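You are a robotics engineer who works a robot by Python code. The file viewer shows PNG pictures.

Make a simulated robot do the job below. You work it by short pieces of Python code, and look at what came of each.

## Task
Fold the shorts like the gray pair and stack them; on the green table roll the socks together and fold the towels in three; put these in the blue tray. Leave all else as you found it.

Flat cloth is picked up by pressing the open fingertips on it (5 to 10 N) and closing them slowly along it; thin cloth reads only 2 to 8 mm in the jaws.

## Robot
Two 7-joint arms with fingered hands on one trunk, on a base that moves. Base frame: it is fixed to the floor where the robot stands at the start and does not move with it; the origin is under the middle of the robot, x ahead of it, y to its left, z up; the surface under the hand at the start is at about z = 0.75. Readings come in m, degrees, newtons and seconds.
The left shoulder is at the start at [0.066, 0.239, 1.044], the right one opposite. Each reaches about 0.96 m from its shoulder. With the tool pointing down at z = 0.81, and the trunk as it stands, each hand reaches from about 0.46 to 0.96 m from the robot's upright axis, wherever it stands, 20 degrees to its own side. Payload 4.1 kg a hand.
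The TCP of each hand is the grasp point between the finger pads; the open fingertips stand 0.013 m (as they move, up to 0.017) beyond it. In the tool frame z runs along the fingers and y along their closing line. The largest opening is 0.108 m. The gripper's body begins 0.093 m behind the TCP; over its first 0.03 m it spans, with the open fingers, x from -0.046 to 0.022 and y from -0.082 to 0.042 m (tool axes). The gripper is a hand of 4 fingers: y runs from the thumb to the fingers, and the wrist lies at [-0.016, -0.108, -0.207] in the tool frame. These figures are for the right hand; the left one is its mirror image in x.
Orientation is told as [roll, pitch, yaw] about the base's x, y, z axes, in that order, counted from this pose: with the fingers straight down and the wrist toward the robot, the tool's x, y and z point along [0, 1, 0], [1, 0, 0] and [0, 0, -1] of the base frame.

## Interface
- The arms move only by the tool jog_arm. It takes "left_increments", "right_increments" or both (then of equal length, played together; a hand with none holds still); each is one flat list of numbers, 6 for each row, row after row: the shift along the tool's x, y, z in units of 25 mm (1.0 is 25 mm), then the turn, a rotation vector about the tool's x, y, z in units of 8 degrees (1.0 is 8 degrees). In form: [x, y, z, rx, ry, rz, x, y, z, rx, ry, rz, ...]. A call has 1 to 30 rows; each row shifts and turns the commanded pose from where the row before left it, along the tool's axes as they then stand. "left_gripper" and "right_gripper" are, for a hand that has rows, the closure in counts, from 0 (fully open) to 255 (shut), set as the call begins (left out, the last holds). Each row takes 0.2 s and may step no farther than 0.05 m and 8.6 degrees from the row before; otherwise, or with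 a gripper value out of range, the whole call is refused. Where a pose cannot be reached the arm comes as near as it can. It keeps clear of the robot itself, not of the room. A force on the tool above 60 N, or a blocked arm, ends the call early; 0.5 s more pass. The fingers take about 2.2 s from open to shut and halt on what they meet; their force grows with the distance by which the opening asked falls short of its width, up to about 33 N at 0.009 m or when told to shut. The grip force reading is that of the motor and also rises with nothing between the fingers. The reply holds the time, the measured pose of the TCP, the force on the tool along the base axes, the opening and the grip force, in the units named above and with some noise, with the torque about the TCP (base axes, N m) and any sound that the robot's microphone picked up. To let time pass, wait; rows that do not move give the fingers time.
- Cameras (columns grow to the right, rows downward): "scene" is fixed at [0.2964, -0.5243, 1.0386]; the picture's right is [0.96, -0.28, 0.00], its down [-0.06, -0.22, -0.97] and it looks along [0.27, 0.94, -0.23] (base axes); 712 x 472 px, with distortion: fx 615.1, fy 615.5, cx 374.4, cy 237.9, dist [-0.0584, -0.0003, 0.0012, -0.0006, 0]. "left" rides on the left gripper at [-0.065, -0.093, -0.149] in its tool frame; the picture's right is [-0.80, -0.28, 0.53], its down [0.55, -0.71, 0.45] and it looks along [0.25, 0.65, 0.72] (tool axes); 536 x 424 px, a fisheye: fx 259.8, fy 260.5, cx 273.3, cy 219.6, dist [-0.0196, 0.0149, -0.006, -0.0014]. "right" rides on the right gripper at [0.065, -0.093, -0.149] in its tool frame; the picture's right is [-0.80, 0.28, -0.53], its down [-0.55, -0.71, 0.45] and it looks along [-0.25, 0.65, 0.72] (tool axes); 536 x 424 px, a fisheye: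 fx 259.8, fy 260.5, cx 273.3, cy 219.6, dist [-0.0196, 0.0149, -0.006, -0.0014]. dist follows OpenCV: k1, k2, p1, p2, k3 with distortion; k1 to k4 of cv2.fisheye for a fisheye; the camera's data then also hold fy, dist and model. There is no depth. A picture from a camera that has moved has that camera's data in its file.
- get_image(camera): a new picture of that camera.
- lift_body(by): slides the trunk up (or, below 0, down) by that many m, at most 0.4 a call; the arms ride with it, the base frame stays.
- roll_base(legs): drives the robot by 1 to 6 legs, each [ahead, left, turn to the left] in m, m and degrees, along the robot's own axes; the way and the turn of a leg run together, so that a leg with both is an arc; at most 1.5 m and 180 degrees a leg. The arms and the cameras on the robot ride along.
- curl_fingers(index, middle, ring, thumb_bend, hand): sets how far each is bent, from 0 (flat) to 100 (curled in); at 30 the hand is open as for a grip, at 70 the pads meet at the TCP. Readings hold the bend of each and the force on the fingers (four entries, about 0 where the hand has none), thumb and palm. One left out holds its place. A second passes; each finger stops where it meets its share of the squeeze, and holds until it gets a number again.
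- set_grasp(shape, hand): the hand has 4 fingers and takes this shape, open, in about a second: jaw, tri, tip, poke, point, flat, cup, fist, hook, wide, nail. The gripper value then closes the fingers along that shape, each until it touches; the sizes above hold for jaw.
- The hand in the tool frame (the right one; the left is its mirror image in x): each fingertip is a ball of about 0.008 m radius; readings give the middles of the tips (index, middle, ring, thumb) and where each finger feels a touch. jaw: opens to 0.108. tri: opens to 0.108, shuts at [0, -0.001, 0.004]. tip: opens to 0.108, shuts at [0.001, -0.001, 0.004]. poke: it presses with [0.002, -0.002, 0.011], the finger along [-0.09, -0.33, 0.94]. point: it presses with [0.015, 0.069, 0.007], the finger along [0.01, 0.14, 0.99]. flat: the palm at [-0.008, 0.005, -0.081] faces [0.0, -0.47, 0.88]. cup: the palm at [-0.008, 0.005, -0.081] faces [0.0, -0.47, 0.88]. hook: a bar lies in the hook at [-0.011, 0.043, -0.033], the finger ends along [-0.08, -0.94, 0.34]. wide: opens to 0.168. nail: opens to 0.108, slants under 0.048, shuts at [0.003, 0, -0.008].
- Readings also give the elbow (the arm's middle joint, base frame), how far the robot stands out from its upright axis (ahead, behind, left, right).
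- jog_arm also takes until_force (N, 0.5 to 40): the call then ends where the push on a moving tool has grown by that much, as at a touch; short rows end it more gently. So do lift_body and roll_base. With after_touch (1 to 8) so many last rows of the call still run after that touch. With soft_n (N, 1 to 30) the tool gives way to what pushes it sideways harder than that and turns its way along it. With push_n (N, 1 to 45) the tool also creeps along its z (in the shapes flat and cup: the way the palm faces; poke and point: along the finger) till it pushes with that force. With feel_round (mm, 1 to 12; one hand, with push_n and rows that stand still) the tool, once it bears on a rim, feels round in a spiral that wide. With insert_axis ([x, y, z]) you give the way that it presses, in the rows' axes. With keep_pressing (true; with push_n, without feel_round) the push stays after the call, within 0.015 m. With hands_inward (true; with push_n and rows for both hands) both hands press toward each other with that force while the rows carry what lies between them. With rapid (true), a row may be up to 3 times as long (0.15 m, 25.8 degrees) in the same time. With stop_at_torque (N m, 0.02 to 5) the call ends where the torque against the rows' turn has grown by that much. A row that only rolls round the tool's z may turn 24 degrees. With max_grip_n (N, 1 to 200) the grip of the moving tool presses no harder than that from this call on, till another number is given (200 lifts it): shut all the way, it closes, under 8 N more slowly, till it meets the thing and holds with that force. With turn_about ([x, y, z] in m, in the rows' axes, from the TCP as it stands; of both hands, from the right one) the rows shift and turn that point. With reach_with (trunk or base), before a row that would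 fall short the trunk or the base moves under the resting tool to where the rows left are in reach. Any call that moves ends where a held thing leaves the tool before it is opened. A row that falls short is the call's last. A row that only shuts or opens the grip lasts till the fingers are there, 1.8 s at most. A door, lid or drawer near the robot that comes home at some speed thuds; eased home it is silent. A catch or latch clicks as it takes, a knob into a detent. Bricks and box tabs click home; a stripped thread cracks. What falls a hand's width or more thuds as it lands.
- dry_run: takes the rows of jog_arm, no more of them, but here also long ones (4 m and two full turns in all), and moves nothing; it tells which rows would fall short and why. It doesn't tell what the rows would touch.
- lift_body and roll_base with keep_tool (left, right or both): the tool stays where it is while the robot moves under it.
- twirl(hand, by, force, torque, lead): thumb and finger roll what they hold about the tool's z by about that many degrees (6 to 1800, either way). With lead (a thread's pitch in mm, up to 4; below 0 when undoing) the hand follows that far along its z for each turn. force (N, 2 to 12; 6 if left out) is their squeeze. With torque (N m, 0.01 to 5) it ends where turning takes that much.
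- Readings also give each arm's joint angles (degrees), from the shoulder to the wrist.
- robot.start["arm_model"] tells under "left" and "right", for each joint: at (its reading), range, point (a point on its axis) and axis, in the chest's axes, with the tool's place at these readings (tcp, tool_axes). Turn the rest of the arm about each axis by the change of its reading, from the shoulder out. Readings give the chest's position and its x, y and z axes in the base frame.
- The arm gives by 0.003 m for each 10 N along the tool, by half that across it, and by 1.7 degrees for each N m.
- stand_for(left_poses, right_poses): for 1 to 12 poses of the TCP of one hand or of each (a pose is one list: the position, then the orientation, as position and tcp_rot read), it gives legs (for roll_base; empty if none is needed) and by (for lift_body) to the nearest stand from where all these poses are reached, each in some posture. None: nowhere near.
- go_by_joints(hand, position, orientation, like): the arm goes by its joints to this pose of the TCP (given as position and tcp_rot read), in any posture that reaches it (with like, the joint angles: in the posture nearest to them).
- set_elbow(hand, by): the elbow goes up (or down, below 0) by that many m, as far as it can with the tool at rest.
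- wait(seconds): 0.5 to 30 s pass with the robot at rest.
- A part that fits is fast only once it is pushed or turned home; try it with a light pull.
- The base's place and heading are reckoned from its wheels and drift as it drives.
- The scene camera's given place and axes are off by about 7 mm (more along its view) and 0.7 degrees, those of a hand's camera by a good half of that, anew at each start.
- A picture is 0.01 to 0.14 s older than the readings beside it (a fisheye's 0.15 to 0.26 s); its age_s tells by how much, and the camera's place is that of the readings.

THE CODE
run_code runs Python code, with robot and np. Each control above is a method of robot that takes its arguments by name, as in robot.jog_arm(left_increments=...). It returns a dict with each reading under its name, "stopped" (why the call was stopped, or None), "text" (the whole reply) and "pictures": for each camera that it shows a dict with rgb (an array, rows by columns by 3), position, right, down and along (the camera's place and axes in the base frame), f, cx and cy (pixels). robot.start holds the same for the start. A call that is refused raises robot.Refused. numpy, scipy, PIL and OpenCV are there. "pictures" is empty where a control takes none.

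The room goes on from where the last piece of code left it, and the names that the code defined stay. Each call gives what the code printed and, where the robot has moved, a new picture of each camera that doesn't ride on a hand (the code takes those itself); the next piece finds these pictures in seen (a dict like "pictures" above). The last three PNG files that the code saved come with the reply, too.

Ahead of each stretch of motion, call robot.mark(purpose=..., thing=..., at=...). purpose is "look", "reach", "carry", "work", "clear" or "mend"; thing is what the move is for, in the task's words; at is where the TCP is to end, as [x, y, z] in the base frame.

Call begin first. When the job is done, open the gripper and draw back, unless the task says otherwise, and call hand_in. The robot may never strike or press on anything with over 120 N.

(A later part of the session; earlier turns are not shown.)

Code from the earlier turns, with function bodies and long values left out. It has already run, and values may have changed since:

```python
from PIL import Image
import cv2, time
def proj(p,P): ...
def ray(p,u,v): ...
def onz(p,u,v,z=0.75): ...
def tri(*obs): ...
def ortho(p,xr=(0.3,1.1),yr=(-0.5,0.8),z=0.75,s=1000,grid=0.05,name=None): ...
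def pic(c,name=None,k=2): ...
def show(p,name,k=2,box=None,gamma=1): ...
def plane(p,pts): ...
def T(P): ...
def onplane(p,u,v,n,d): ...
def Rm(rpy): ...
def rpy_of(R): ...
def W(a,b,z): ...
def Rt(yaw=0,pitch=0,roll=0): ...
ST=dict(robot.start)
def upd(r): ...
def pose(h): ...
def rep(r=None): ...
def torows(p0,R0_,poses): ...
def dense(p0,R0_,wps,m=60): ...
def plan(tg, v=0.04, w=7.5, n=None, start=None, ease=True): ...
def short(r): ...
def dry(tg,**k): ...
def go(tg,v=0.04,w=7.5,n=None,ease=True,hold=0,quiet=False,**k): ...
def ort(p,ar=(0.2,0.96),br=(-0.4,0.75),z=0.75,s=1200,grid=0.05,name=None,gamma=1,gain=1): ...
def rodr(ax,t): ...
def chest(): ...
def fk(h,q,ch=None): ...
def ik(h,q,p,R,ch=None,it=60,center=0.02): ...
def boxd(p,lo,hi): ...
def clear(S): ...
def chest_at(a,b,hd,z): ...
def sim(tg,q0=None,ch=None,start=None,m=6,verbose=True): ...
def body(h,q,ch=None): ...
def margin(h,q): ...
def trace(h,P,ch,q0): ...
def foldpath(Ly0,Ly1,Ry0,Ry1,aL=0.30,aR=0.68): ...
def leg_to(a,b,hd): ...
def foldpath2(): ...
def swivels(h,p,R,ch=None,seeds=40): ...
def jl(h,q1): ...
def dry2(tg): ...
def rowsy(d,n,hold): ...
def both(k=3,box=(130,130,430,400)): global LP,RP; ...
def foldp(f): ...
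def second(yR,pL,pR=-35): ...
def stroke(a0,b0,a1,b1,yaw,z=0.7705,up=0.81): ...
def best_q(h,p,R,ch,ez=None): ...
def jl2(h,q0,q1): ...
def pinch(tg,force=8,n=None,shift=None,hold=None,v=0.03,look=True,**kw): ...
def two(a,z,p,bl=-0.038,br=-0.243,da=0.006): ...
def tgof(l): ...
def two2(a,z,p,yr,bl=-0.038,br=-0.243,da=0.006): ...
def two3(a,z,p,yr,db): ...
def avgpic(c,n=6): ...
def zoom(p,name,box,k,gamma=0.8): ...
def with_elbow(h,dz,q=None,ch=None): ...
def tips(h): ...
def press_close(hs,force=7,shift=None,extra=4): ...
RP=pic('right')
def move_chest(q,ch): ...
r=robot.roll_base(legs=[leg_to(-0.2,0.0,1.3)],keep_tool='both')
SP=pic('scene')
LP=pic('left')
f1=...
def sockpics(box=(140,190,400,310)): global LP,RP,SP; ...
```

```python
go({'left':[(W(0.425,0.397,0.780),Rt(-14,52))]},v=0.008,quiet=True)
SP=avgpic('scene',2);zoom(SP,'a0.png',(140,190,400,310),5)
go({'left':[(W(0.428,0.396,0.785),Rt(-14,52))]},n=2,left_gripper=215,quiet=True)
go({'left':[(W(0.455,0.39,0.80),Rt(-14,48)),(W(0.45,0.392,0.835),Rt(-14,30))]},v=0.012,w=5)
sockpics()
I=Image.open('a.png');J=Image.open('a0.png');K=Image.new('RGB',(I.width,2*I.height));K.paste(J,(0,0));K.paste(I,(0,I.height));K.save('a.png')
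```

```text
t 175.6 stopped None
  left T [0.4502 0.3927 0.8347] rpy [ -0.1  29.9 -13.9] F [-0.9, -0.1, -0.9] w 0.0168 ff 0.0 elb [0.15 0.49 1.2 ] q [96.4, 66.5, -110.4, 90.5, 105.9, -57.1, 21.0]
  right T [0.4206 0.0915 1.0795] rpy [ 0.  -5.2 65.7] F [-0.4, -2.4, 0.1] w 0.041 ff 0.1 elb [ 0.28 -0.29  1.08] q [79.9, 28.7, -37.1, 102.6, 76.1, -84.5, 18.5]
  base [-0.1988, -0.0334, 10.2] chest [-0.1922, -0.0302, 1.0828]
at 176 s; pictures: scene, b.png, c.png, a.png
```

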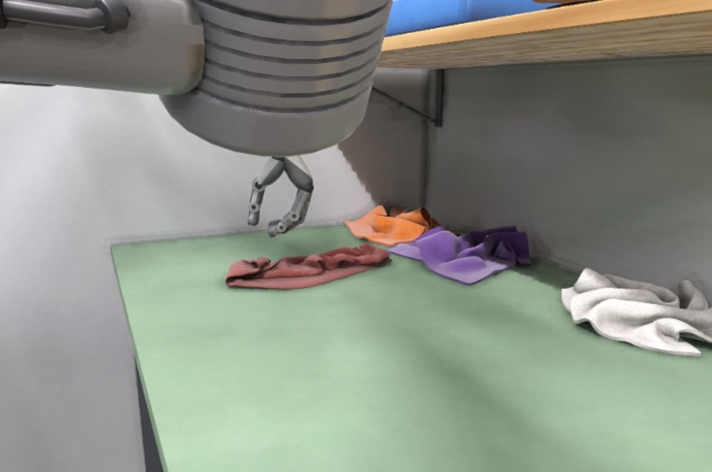

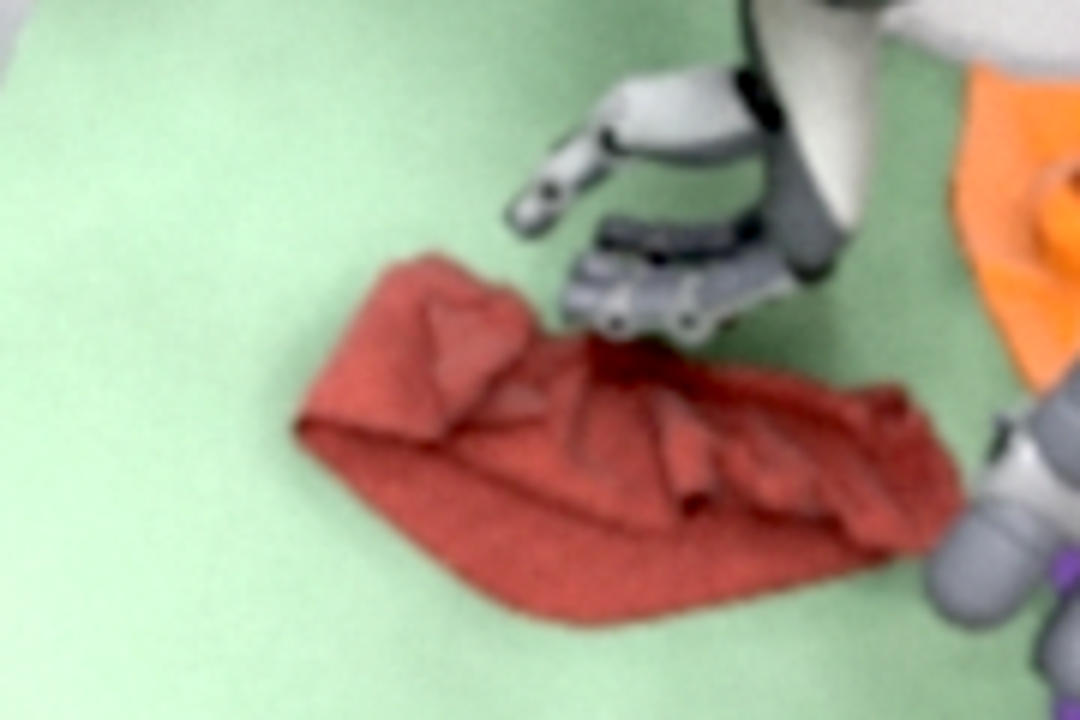

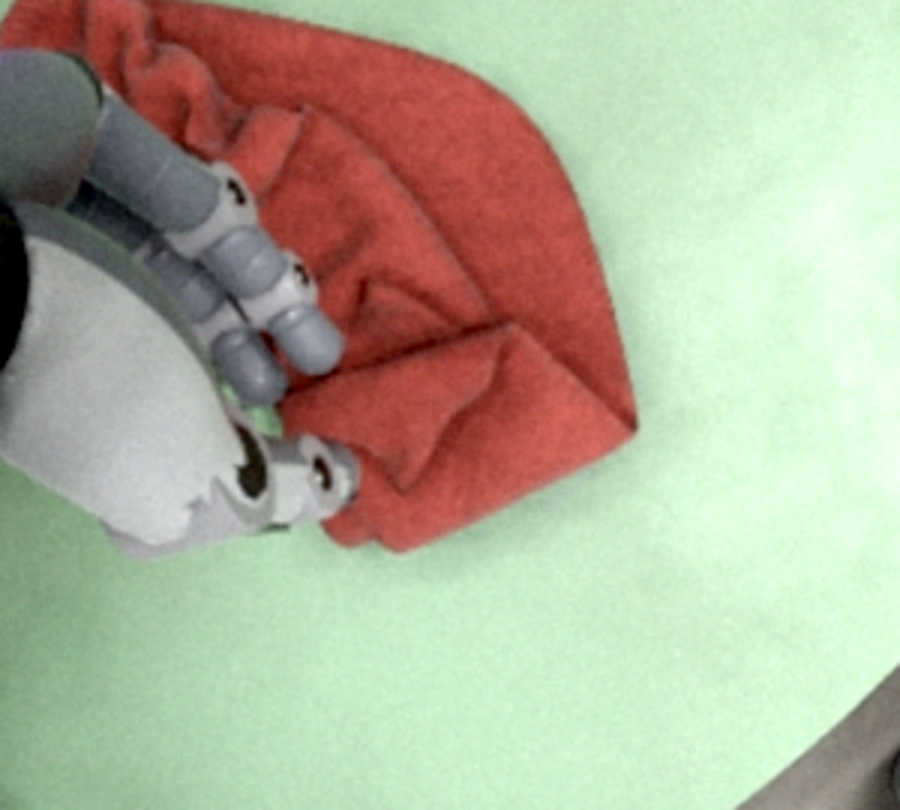

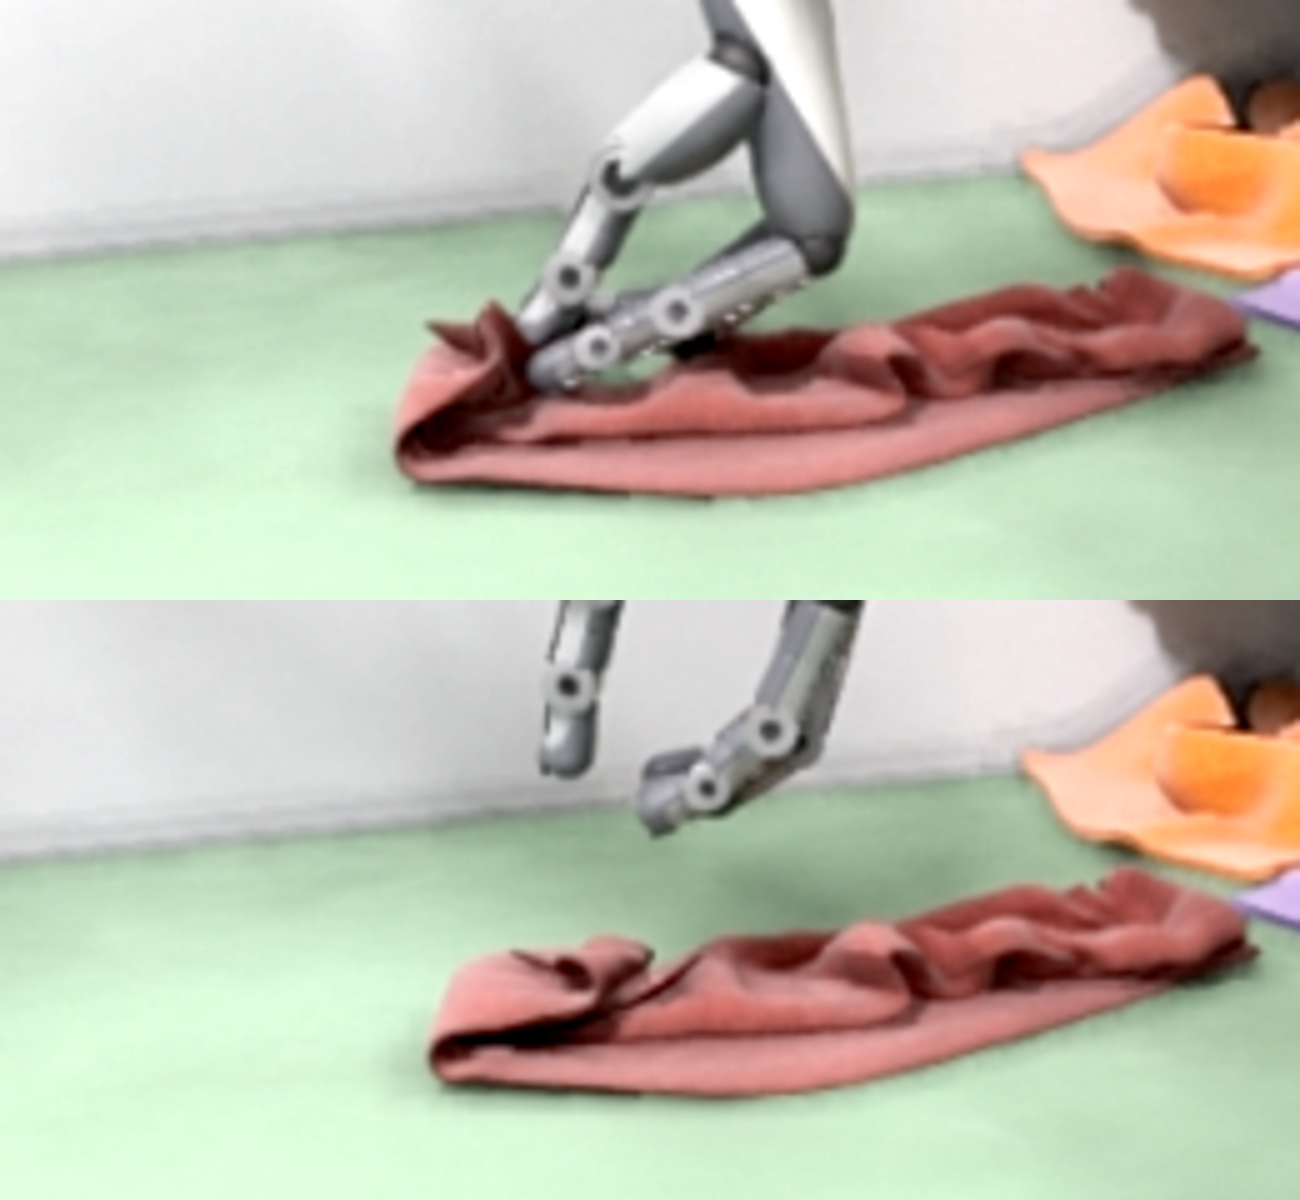

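```python
ort(LP,ar=(0.33,0.62),br=(0.26,0.52),z=0.765,s=3500,grid=0.02,name='a.png',gamma=0.8);ort(RP,ar=(0.33,0.7),br=(0.26,0.52),z=0.765,s=2800,grid=0.02,name='b.png',gamma=0.6)
def Lz(u,v):return (170+u/3,130+v/3)
def Rz(u,v):return (110+u/6,140+v/6)
for nm,l,r_ in [('rearR',(635,430),(297,428)),('frontR',(512,325),(440,440)),('revtip',(405,488),(428,305)),('uptip',(372,285),(548,400)),('rearL',(400,550),(392,265))]:
    X,e=tri((LP,*Lz(*l)),(RP,*Rz(*r_)));print(nm,np.round(T(X),3),e)
```

```text
rearR [0.381 0.345 0.759] [array([0.1, 0.3]), array([0.1, 0.1])]
frontR [0.433 0.348 0.768] [array([0.4, 0.8]), array([0.3, 0.2])]
revtip [0.422 0.409 0.767] [array([-0.1, -0.2]), array([-0.1, -0.1])]
uptip [0.471 0.367 0.782] [array([1.2, 1.8]), array([0.8, 0.3])]
rearL [0.407 0.428 0.761] [array([0.1, 0.4]), array([0.1, 0.1])]
at 176 s; pictures: a.png, b.png
```

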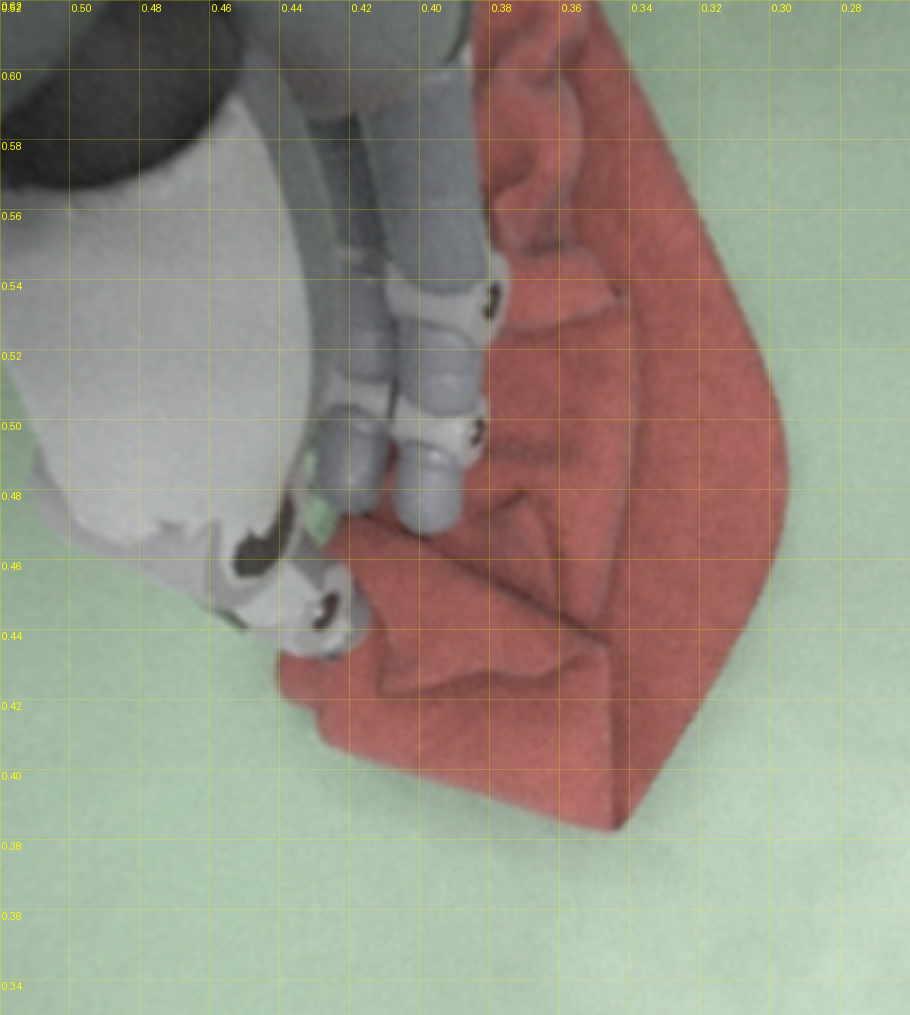

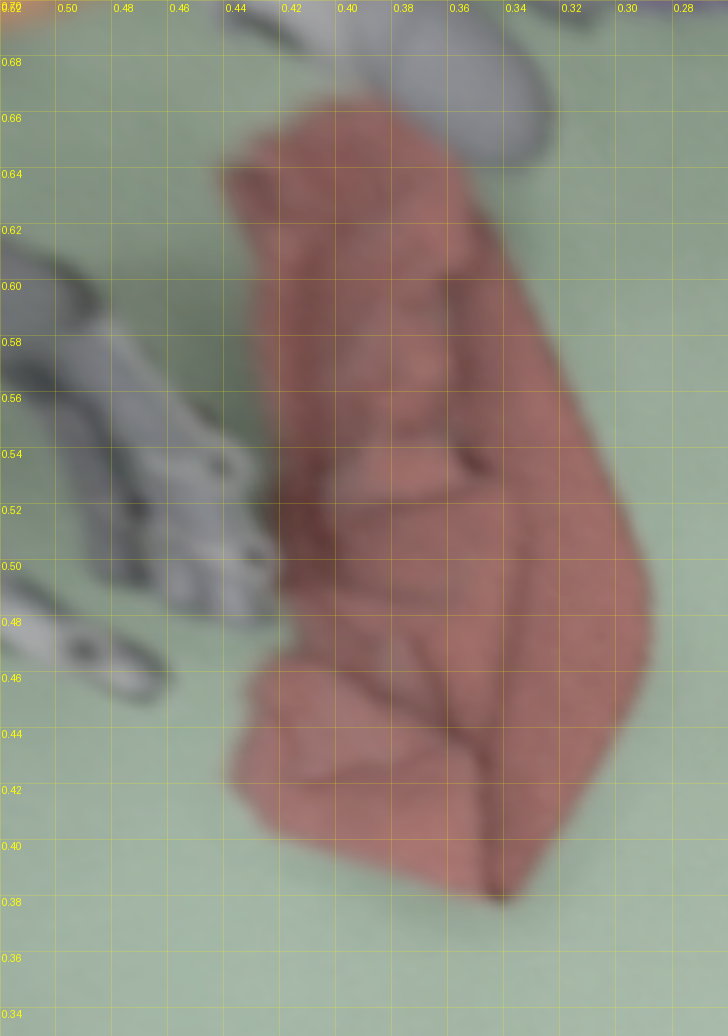

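```python
def byfinger(F,yaw,pitch,w):
    R=Rt(yaw,pitch);return (W(*F)-R@np.array([0,(w+0.016)/2,0.004]),R)
def cnt(w):return int(round(255*(1-w/0.1076)))
F=(0.472,0.364,0.7665)
p0=byfinger(F,-17,-4,0.08);print(T(p0[0]))
app=[(p0[0]+[0,0,0.045],Rt(-17,5)),(p0[0]+[0,0,0.02],p0[1]),p0]
cl=[byfinger(F,-17,-4+32*f,0.08-0.06*f) for f in np.linspace(0,1,8)[1:]]
sim({'left':app+cl},verbose=1)
robot.mark(purpose="work",thing="socks",at=list(cl[-1][0]))
go({'left':app},v=0.012,w=6,left_gripper=cnt(0.08))
SP=avgpic('scene',2);zoom(SP,'a0.png',(140,190,400,310),5)
def play(h,poses,**k):
    r=robot.jog_arm(**{h+'_increments':torows(*pose(h),poses)},**k);upd(r);return r
play('left',cl,left_gripper=cnt(0.02));rep()
def stack(names,out):
    Is=[Image.open(n) for n in names];K=Image.new('RGB',(max(i.width for i in Is),sum(i.height for i in Is)));y=0
    for i in Is:K.paste(i,(0,y));y+=i.height
    K.save(out)
sockpics();stack(['a0.png','a.png'],'a.png')
```

```text
[0.42594235 0.37808124 0.76714195]
err {'left': np.float64(0.0)} clear {'left': (np.float64(0.056), 'palm-table', 10.0)} mutual (np.float64(0.18), 'cam/fing', 0.0)
t 177.7 stopped None
  left T [0.4258 0.3769 0.7672] rpy [ -0.1  -4.  -17. ] F [0.4, -0.7, 0.3] w 0.0846 ff 0.1 elb [0.05 0.58 1.13] q [70.3, 82.7, -102.2, 112.9, 31.3, -23.5, 70.2]
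  right T [0.4207 0.0916 1.0794] rpy [ 0.  -5.2 65.7] F [-0.7, -2.3, 0.1] w 0.041 ff 0.0 elb [ 0.27 -0.29  1.08] q [79.8, 28.7, -37.2, 102.6, 76.0, -84.4, 18.4]
  base [-0.1988, -0.0334, 10.2] chest [-0.1927, -0.0299, 1.084]
t 179.8 stopped None
  left T [0.4587 0.3684 0.7782] rpy [ -0.2  27.8 -17. ] F [-0.7, 0.4, 0.5] w 0.016 ff 11.0 elb [0.18 0.47 1.19] q [95.3, 61.2, -117.1, 90.3, 104.7, -46.4, 21.8]
  right T [0.4208 0.0916 1.0794] rpy [ 0.  -5.2 65.7] F [-0.6, -2.4, -0.1] w 0.041 ff 0.1 elb [ 0.28 -0.29  1.08] q [79.9, 28.7, -37.2, 102.7, 76.0, -84.5, 18.6]
  base [-0.1987, -0.0334, 10.2] chest [-0.1918, -0.0303, 1.0833]
at 181 s; pictures: scene, b.png, c.png, a.png
```

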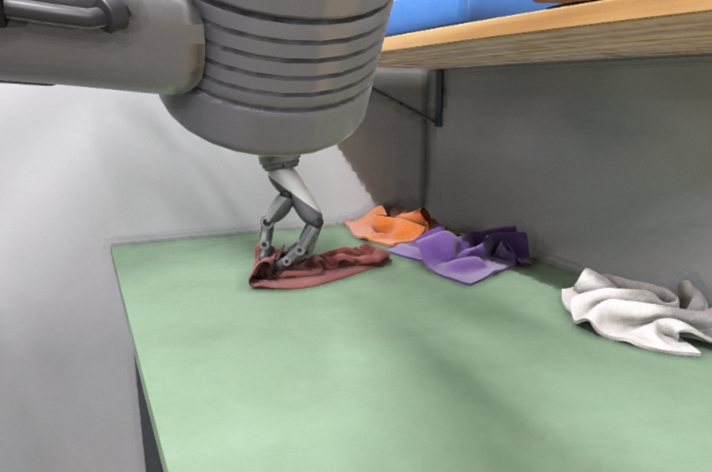

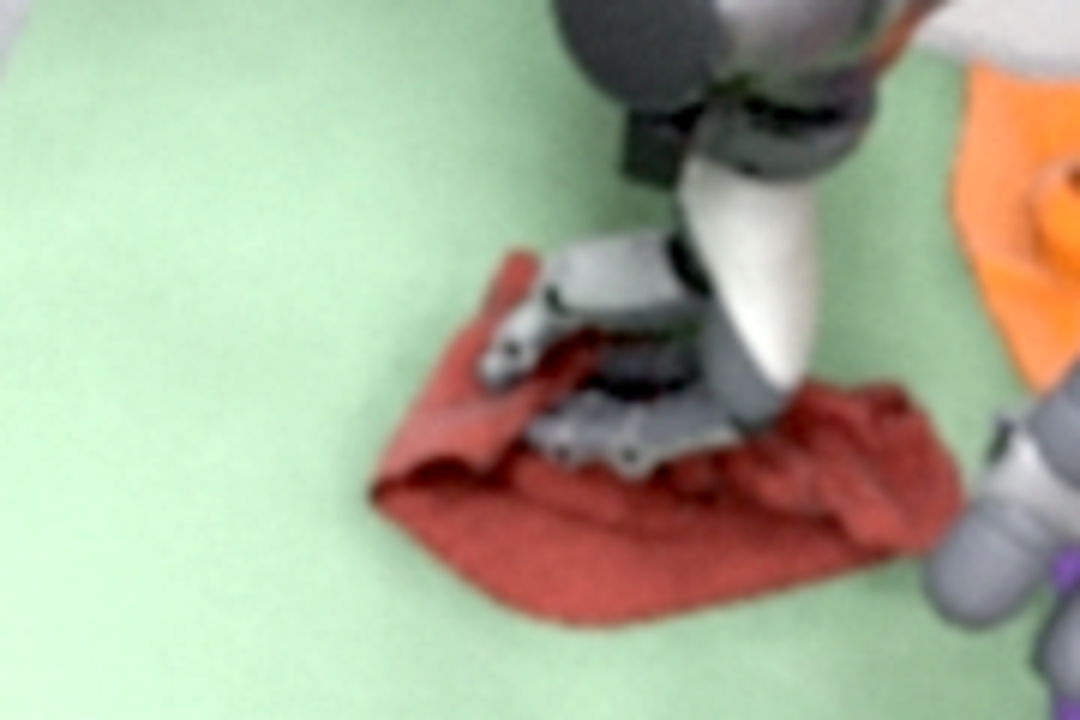

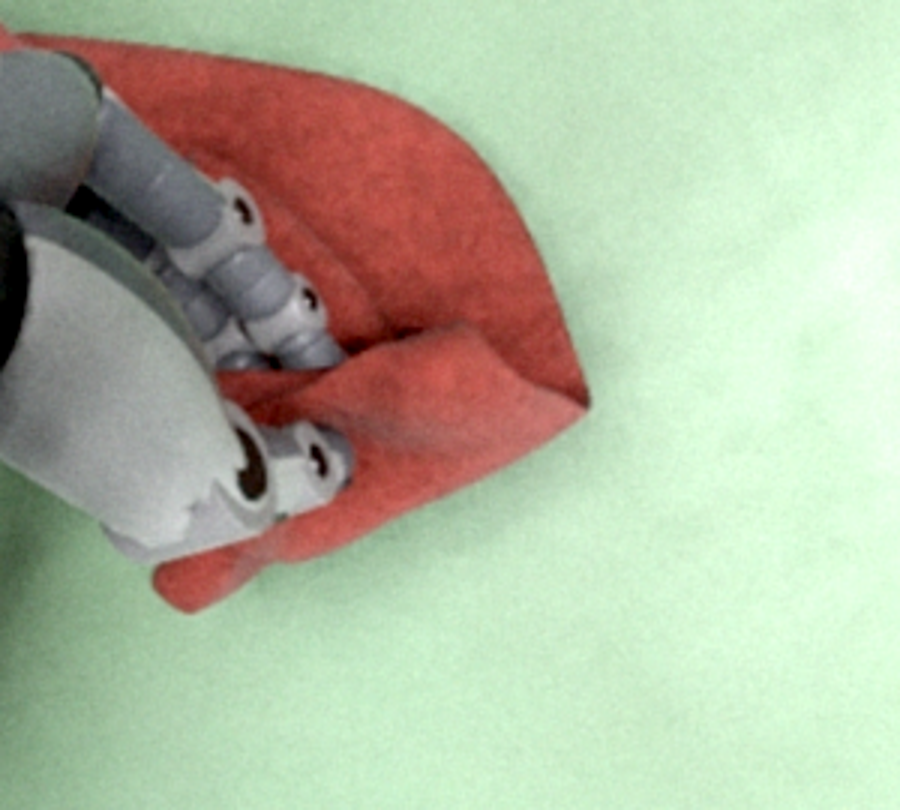

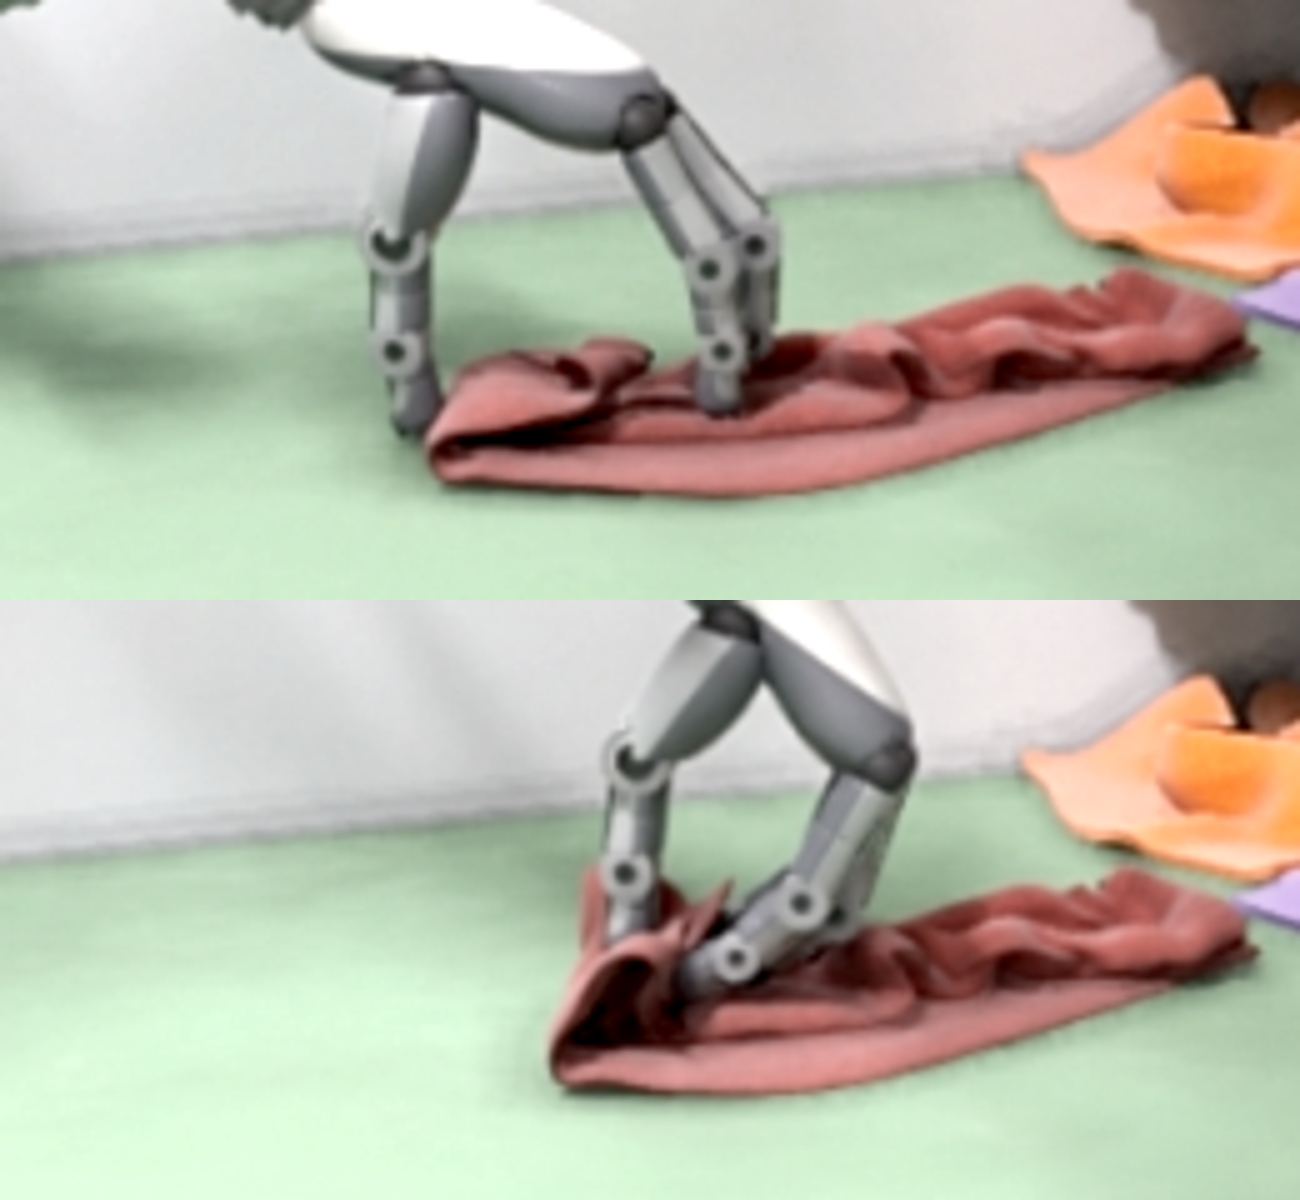

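```python
def bythumb(Tp,yaw,pitch,w):
    R=Rt(yaw,pitch);return (W(*Tp)-R@np.array([0,-(w+0.016)/2,0.003]),R)
print(np.round(tips('left'),3))
# first tip it over in the grip, then open ahead
tp=[byfinger((0.472+0.008*f,0.364-0.002*f,0.7665+0.005*f),-17+3*f,28+17*f,0.018) for f in np.linspace(0,1,5)[1:]]
play('left',tp);t=tips('left')[3];print(np.round(t,3))
SP=avgpic('scene',2);zoom(SP,'a0.png',(140,190,400,310),5)
ps=[bythumb((t[0]+0.032*f,t[1]-0.005*f,t[2]-0.004*f),-14+4*f,45-33*f,0.018+0.034*f) for f in np.linspace(0,1,7)[1:]]
print([np.round(T(p+R@np.array([0,(0.018+0.034*f+0.016)/2,0.004])),3) for (p,R),f in zip(ps,np.linspace(0,1,7)[1:])])
play('left',ps,left_gripper=cnt(0.052));rep()
sockpics();stack(['a0.png','a.png'],'a.png')
```

```text
[[0.463 0.36  0.772]
 [0.47  0.375 0.773]
 [0.476 0.393 0.774]
 [0.448 0.37  0.782]]
[0.458 0.368 0.796]
[array([0.492, 0.36 , 0.77 ]), array([0.505, 0.358, 0.769]), array([0.517, 0.356, 0.769]), array([0.53 , 0.355, 0.771]), array([0.543, 0.353, 0.773]), array([0.555, 0.352, 0.777])]
t 184.1 stopped None
  left T [0.5235 0.3571 0.7883] rpy [  0.1  11.8 -10. ] F [-0.6, -0.9, 0.7] w 0.0507 ff 0.1 elb [0.18 0.47 1.2 ] q [97.2, 60.4, -123.2, 90.8, 89.5, -29.1, 41.6]
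  right T [0.4207 0.0913 1.0795] rpy [ 0.  -5.2 65.7] F [0.6, -1.3, 0.7] w 0.041 ff 0.1 elb [ 0.27 -0.29  1.08] q [79.8, 28.7, -37.2, 102.7, 76.0, -84.5, 18.5]
  base [-0.1988, -0.0334, 10.2] chest [-0.1919, -0.0305, 1.0842]
at 184 s; pictures: scene, b.png, c.png, a.png
```

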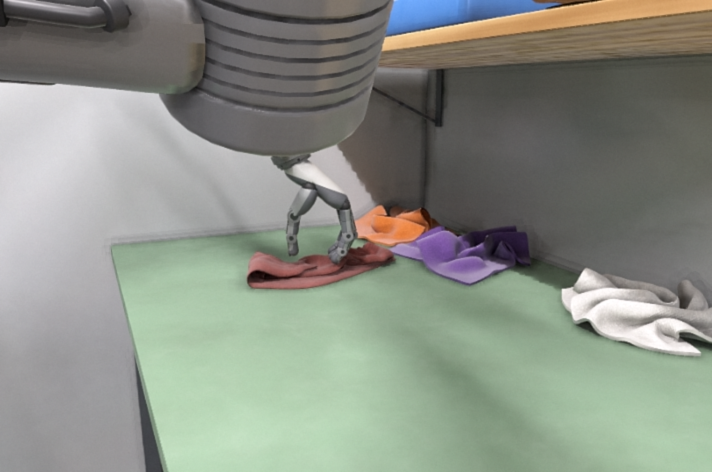

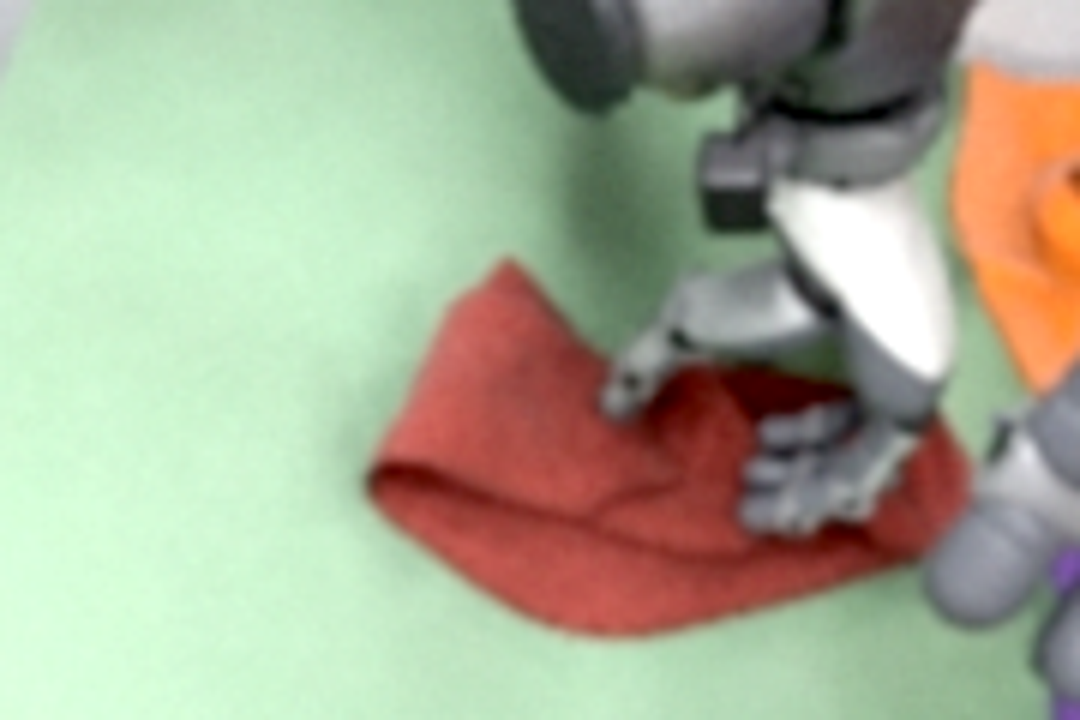

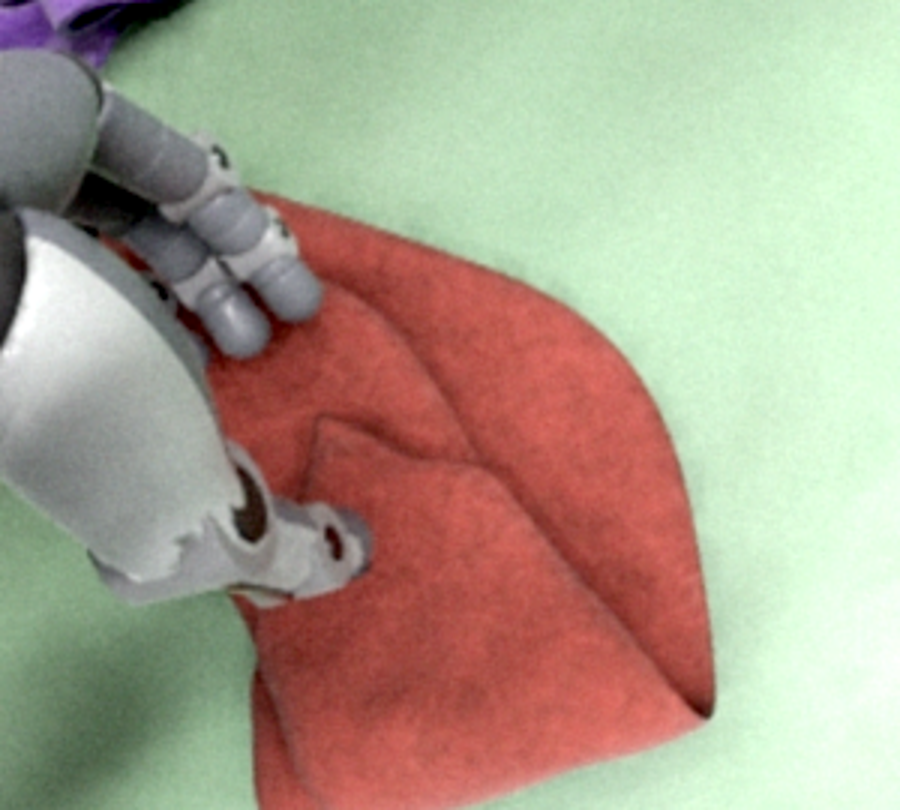

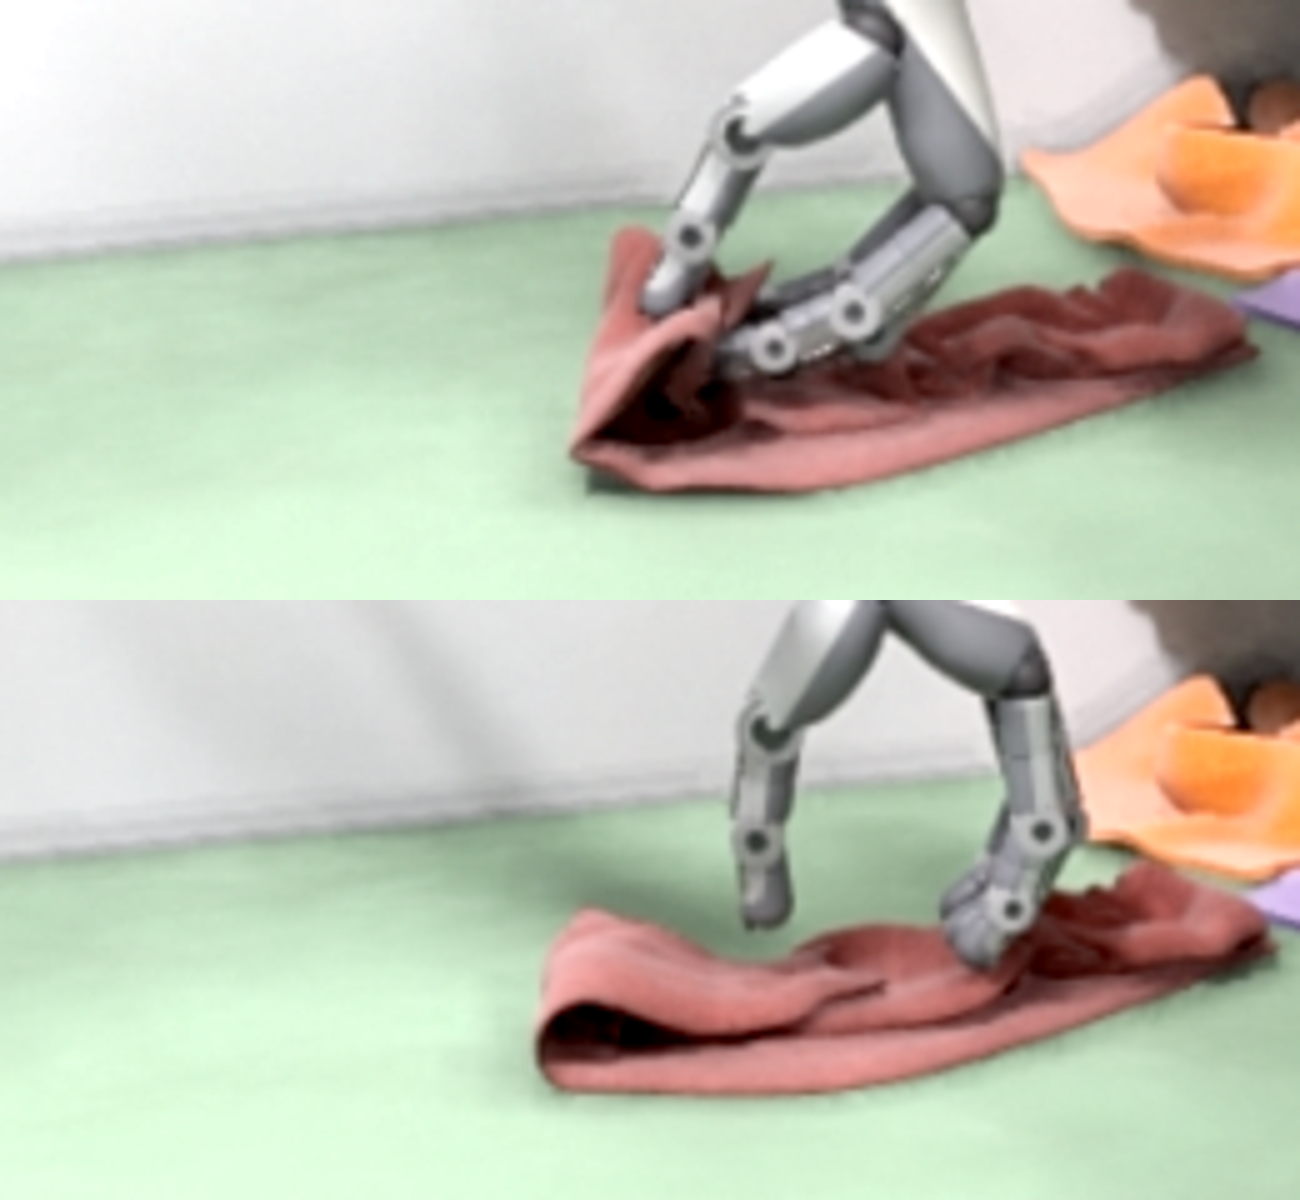

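```python
for nm,l,r_ in [('rearR',(712,715),(367,483)),('frontR',(480,462),(592,522)),('horn',(322,418),(682,482))]:
    X,e=tri((LP,*Lz(*l)),(RP,*Rz(*r_)));print(nm,np.round(T(X),3),e)
ort(LP,ar=(0.36,0.66),br=(0.26,0.52),z=0.763,s=3200,grid=0.02,name='a.png',gamma=0.8);ort(RP,ar=(0.33,0.72),br=(0.26,0.52),z=0.763,s=2600,grid=0.02,name='b.png',gamma=0.6)
zoom(avgpic('scene',8),'c.png',(235,235,400,300),8,gamma=0.55)
```

```text
rearR [0.409 0.329 0.76 ] [array([ 0.1, -0.6]), array([-0.1, -0.2])]
frontR [0.497 0.336 0.758] [array([-0. , -0.1]), array([-0., -0.])]
horn [0.535 0.364 0.759] [array([0.3, 0.5]), array([ 0.2, -0. ])]
at 184 s; pictures: a.png, b.png, c.png
```

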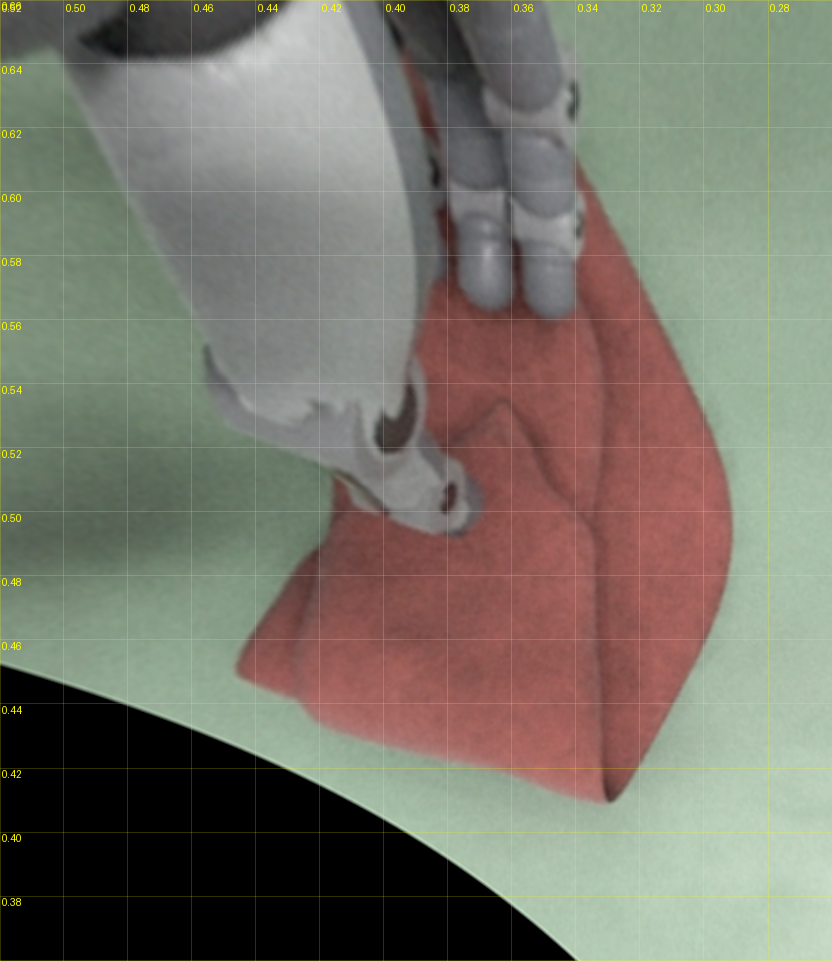

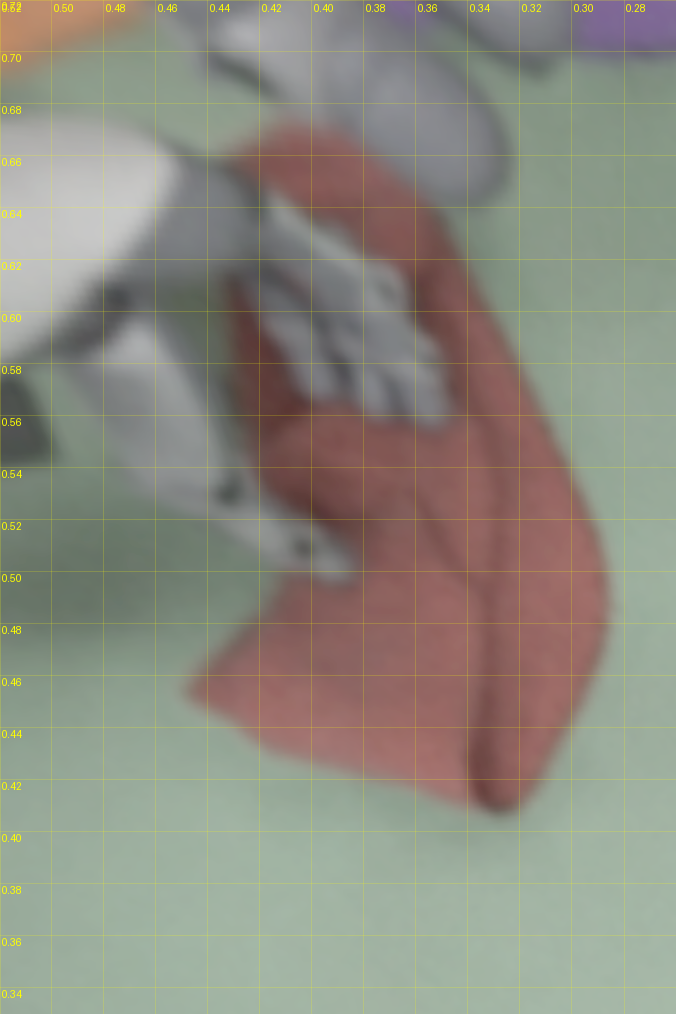

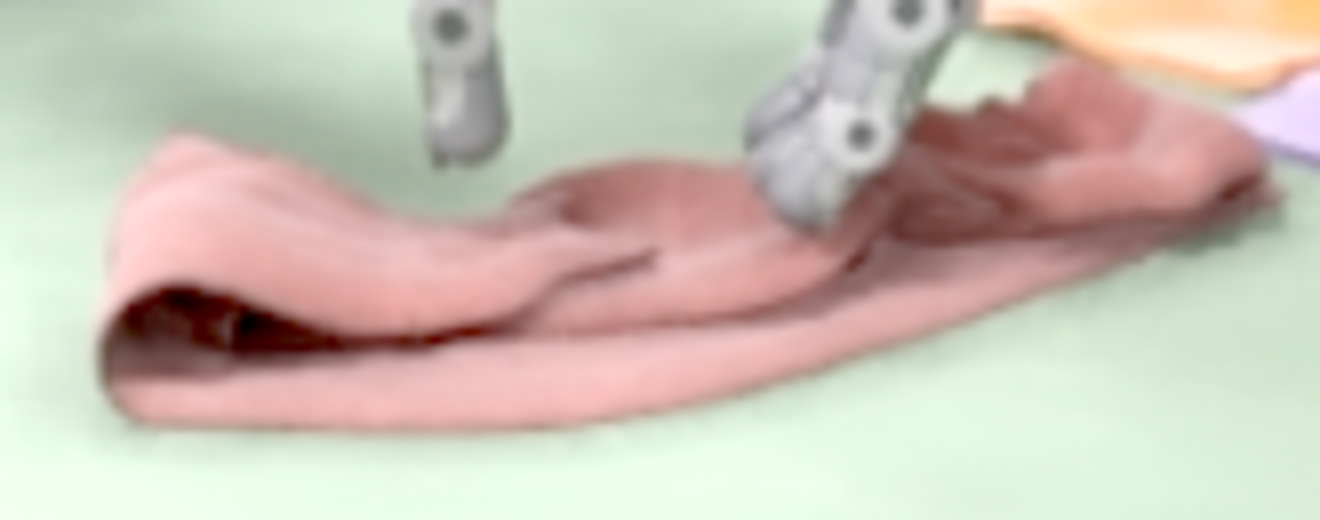

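```python
robot.mark(purpose="mend",thing="socks",at=list(W(0.487,0.376,0.769)))
F=(0.547,0.365,0.770)
go({'left':[byfinger((0.549,0.363,0.79),-10,12,0.02),byfinger(F,-10,12,0.02)]},n=5,left_gripper=cnt(0.02),quiet=True)
rep(robot.jog_arm(left_increments=[0.]*6*5,push_n=5));t=tips('left');print(np.round(t,4))
SP=avgpic('scene',2);zoom(SP,'a0.png',(140,190,400,310),5)
```

```text
t 187.3 stopped None
  left T [0.5293 0.3684 0.7702] rpy [  0.   11.8 -10. ] F [0.1, -0.8, 2.0] w 0.0218 ff 0.0 elb [0.18 0.47 1.18] q [94.2, 59.7, -121.9, 87.6, 90.7, -28.3, 38.7]
  right T [0.4204 0.0915 1.0797] rpy [ 0.  -5.2 65.7] F [1.9, -1.9, -0.8] w 0.041 ff 0.1 elb [ 0.27 -0.29  1.08] q [79.8, 28.7, -37.2, 102.7, 75.9, -84.5, 18.6]
  base [-0.1988, -0.0334, 10.2] chest [-0.1922, -0.0305, 1.0842]
[[0.5439 0.3566 0.7625]
 [0.5481 0.3756 0.7628]
 [0.5512 0.3921 0.7667]
 [0.5105 0.3723 0.7711]]
at 187 s; pictures: scene, a0.png
```

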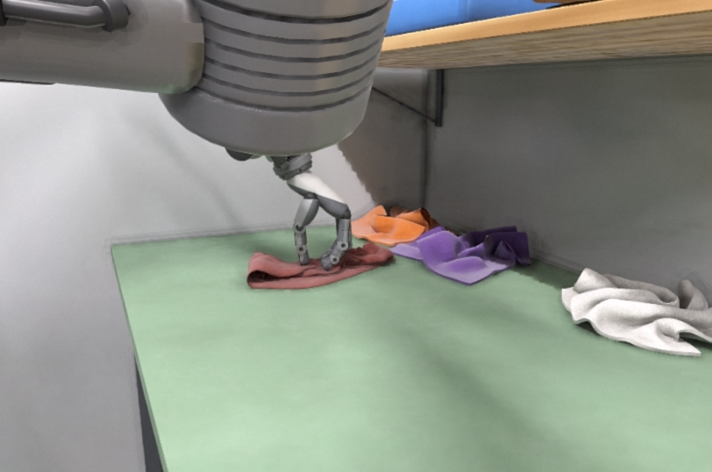

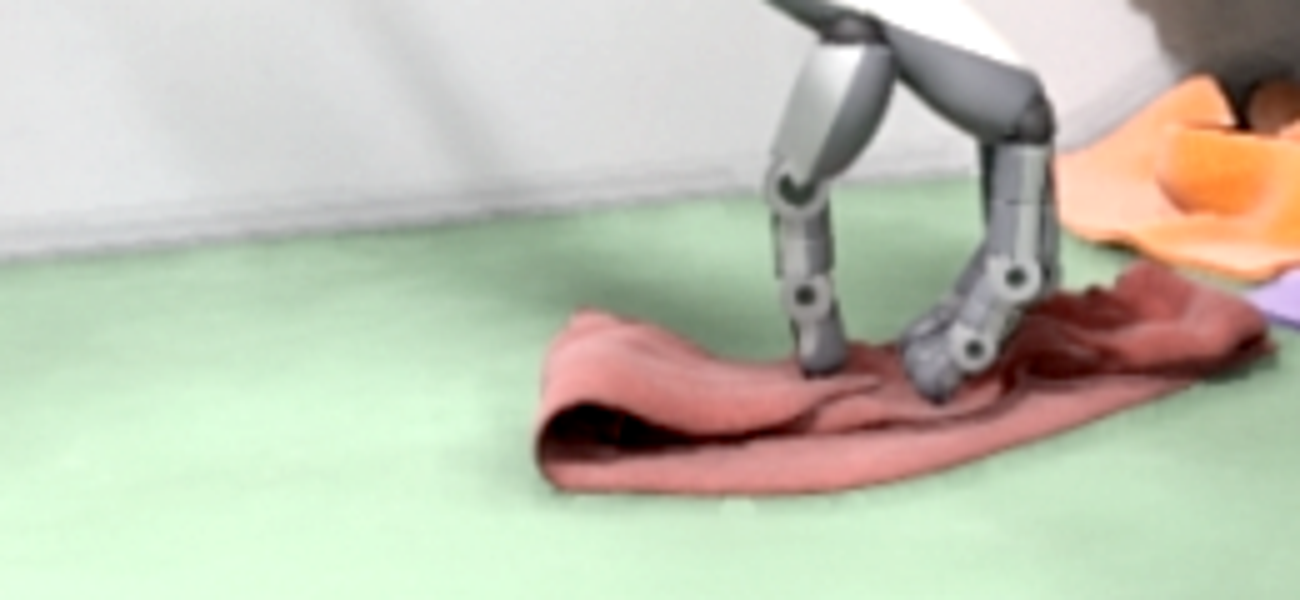

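```python
F=(0.547,0.365,0.7620)
play('left',[byfinger(F,-10,7,0.022),byfinger(F,-10,2,0.022)]);print(np.round(tips('left'),4),ST['left_wrist_force'])
n=9
play('left',[byfinger(F,-10,2-2*min(1,f*1.5),0.022+0.086*f) for f in np.linspace(0,1,n+1)[1:]],left_gripper=0);rep();print(np.round(tips('left'),4))
sockpics()
```

```text
[[0.543  0.3562 0.7617]
 [0.5461 0.3748 0.7622]
 [0.55   0.3917 0.7669]
 [0.509  0.372  0.7653]] [0.1, -0.8, 3.7]
t 190.6 stopped None
  left T [0.4855 0.3757 0.7659] rpy [ -0.3  -0.2 -10. ] F [0.1, -0.9, 3.6] w 0.1049 ff 0.0 elb [0.11 0.54 1.14] q [81.2, 73.7, -111.2, 103.0, 44.5, -25.3, 70.4]
  right T [0.4204 0.0914 1.0797] rpy [ 0.  -5.2 65.7] F [-0.2, -1.8, 0.0] w 0.041 ff 0.1 elb [ 0.28 -0.29  1.08] q [79.9, 28.7, -37.2, 102.6, 76.0, -84.5, 18.5]
  base [-0.1987, -0.0334, 10.2] chest [-0.1927, -0.0303, 1.0833]
[[0.5439 0.3566 0.7621]
 [0.549  0.3739 0.7623]
 [0.5512 0.3927 0.7657]
 [0.429  0.3931 0.7625]]
at 191 s; pictures: scene, a.png, b.png, c.png
```

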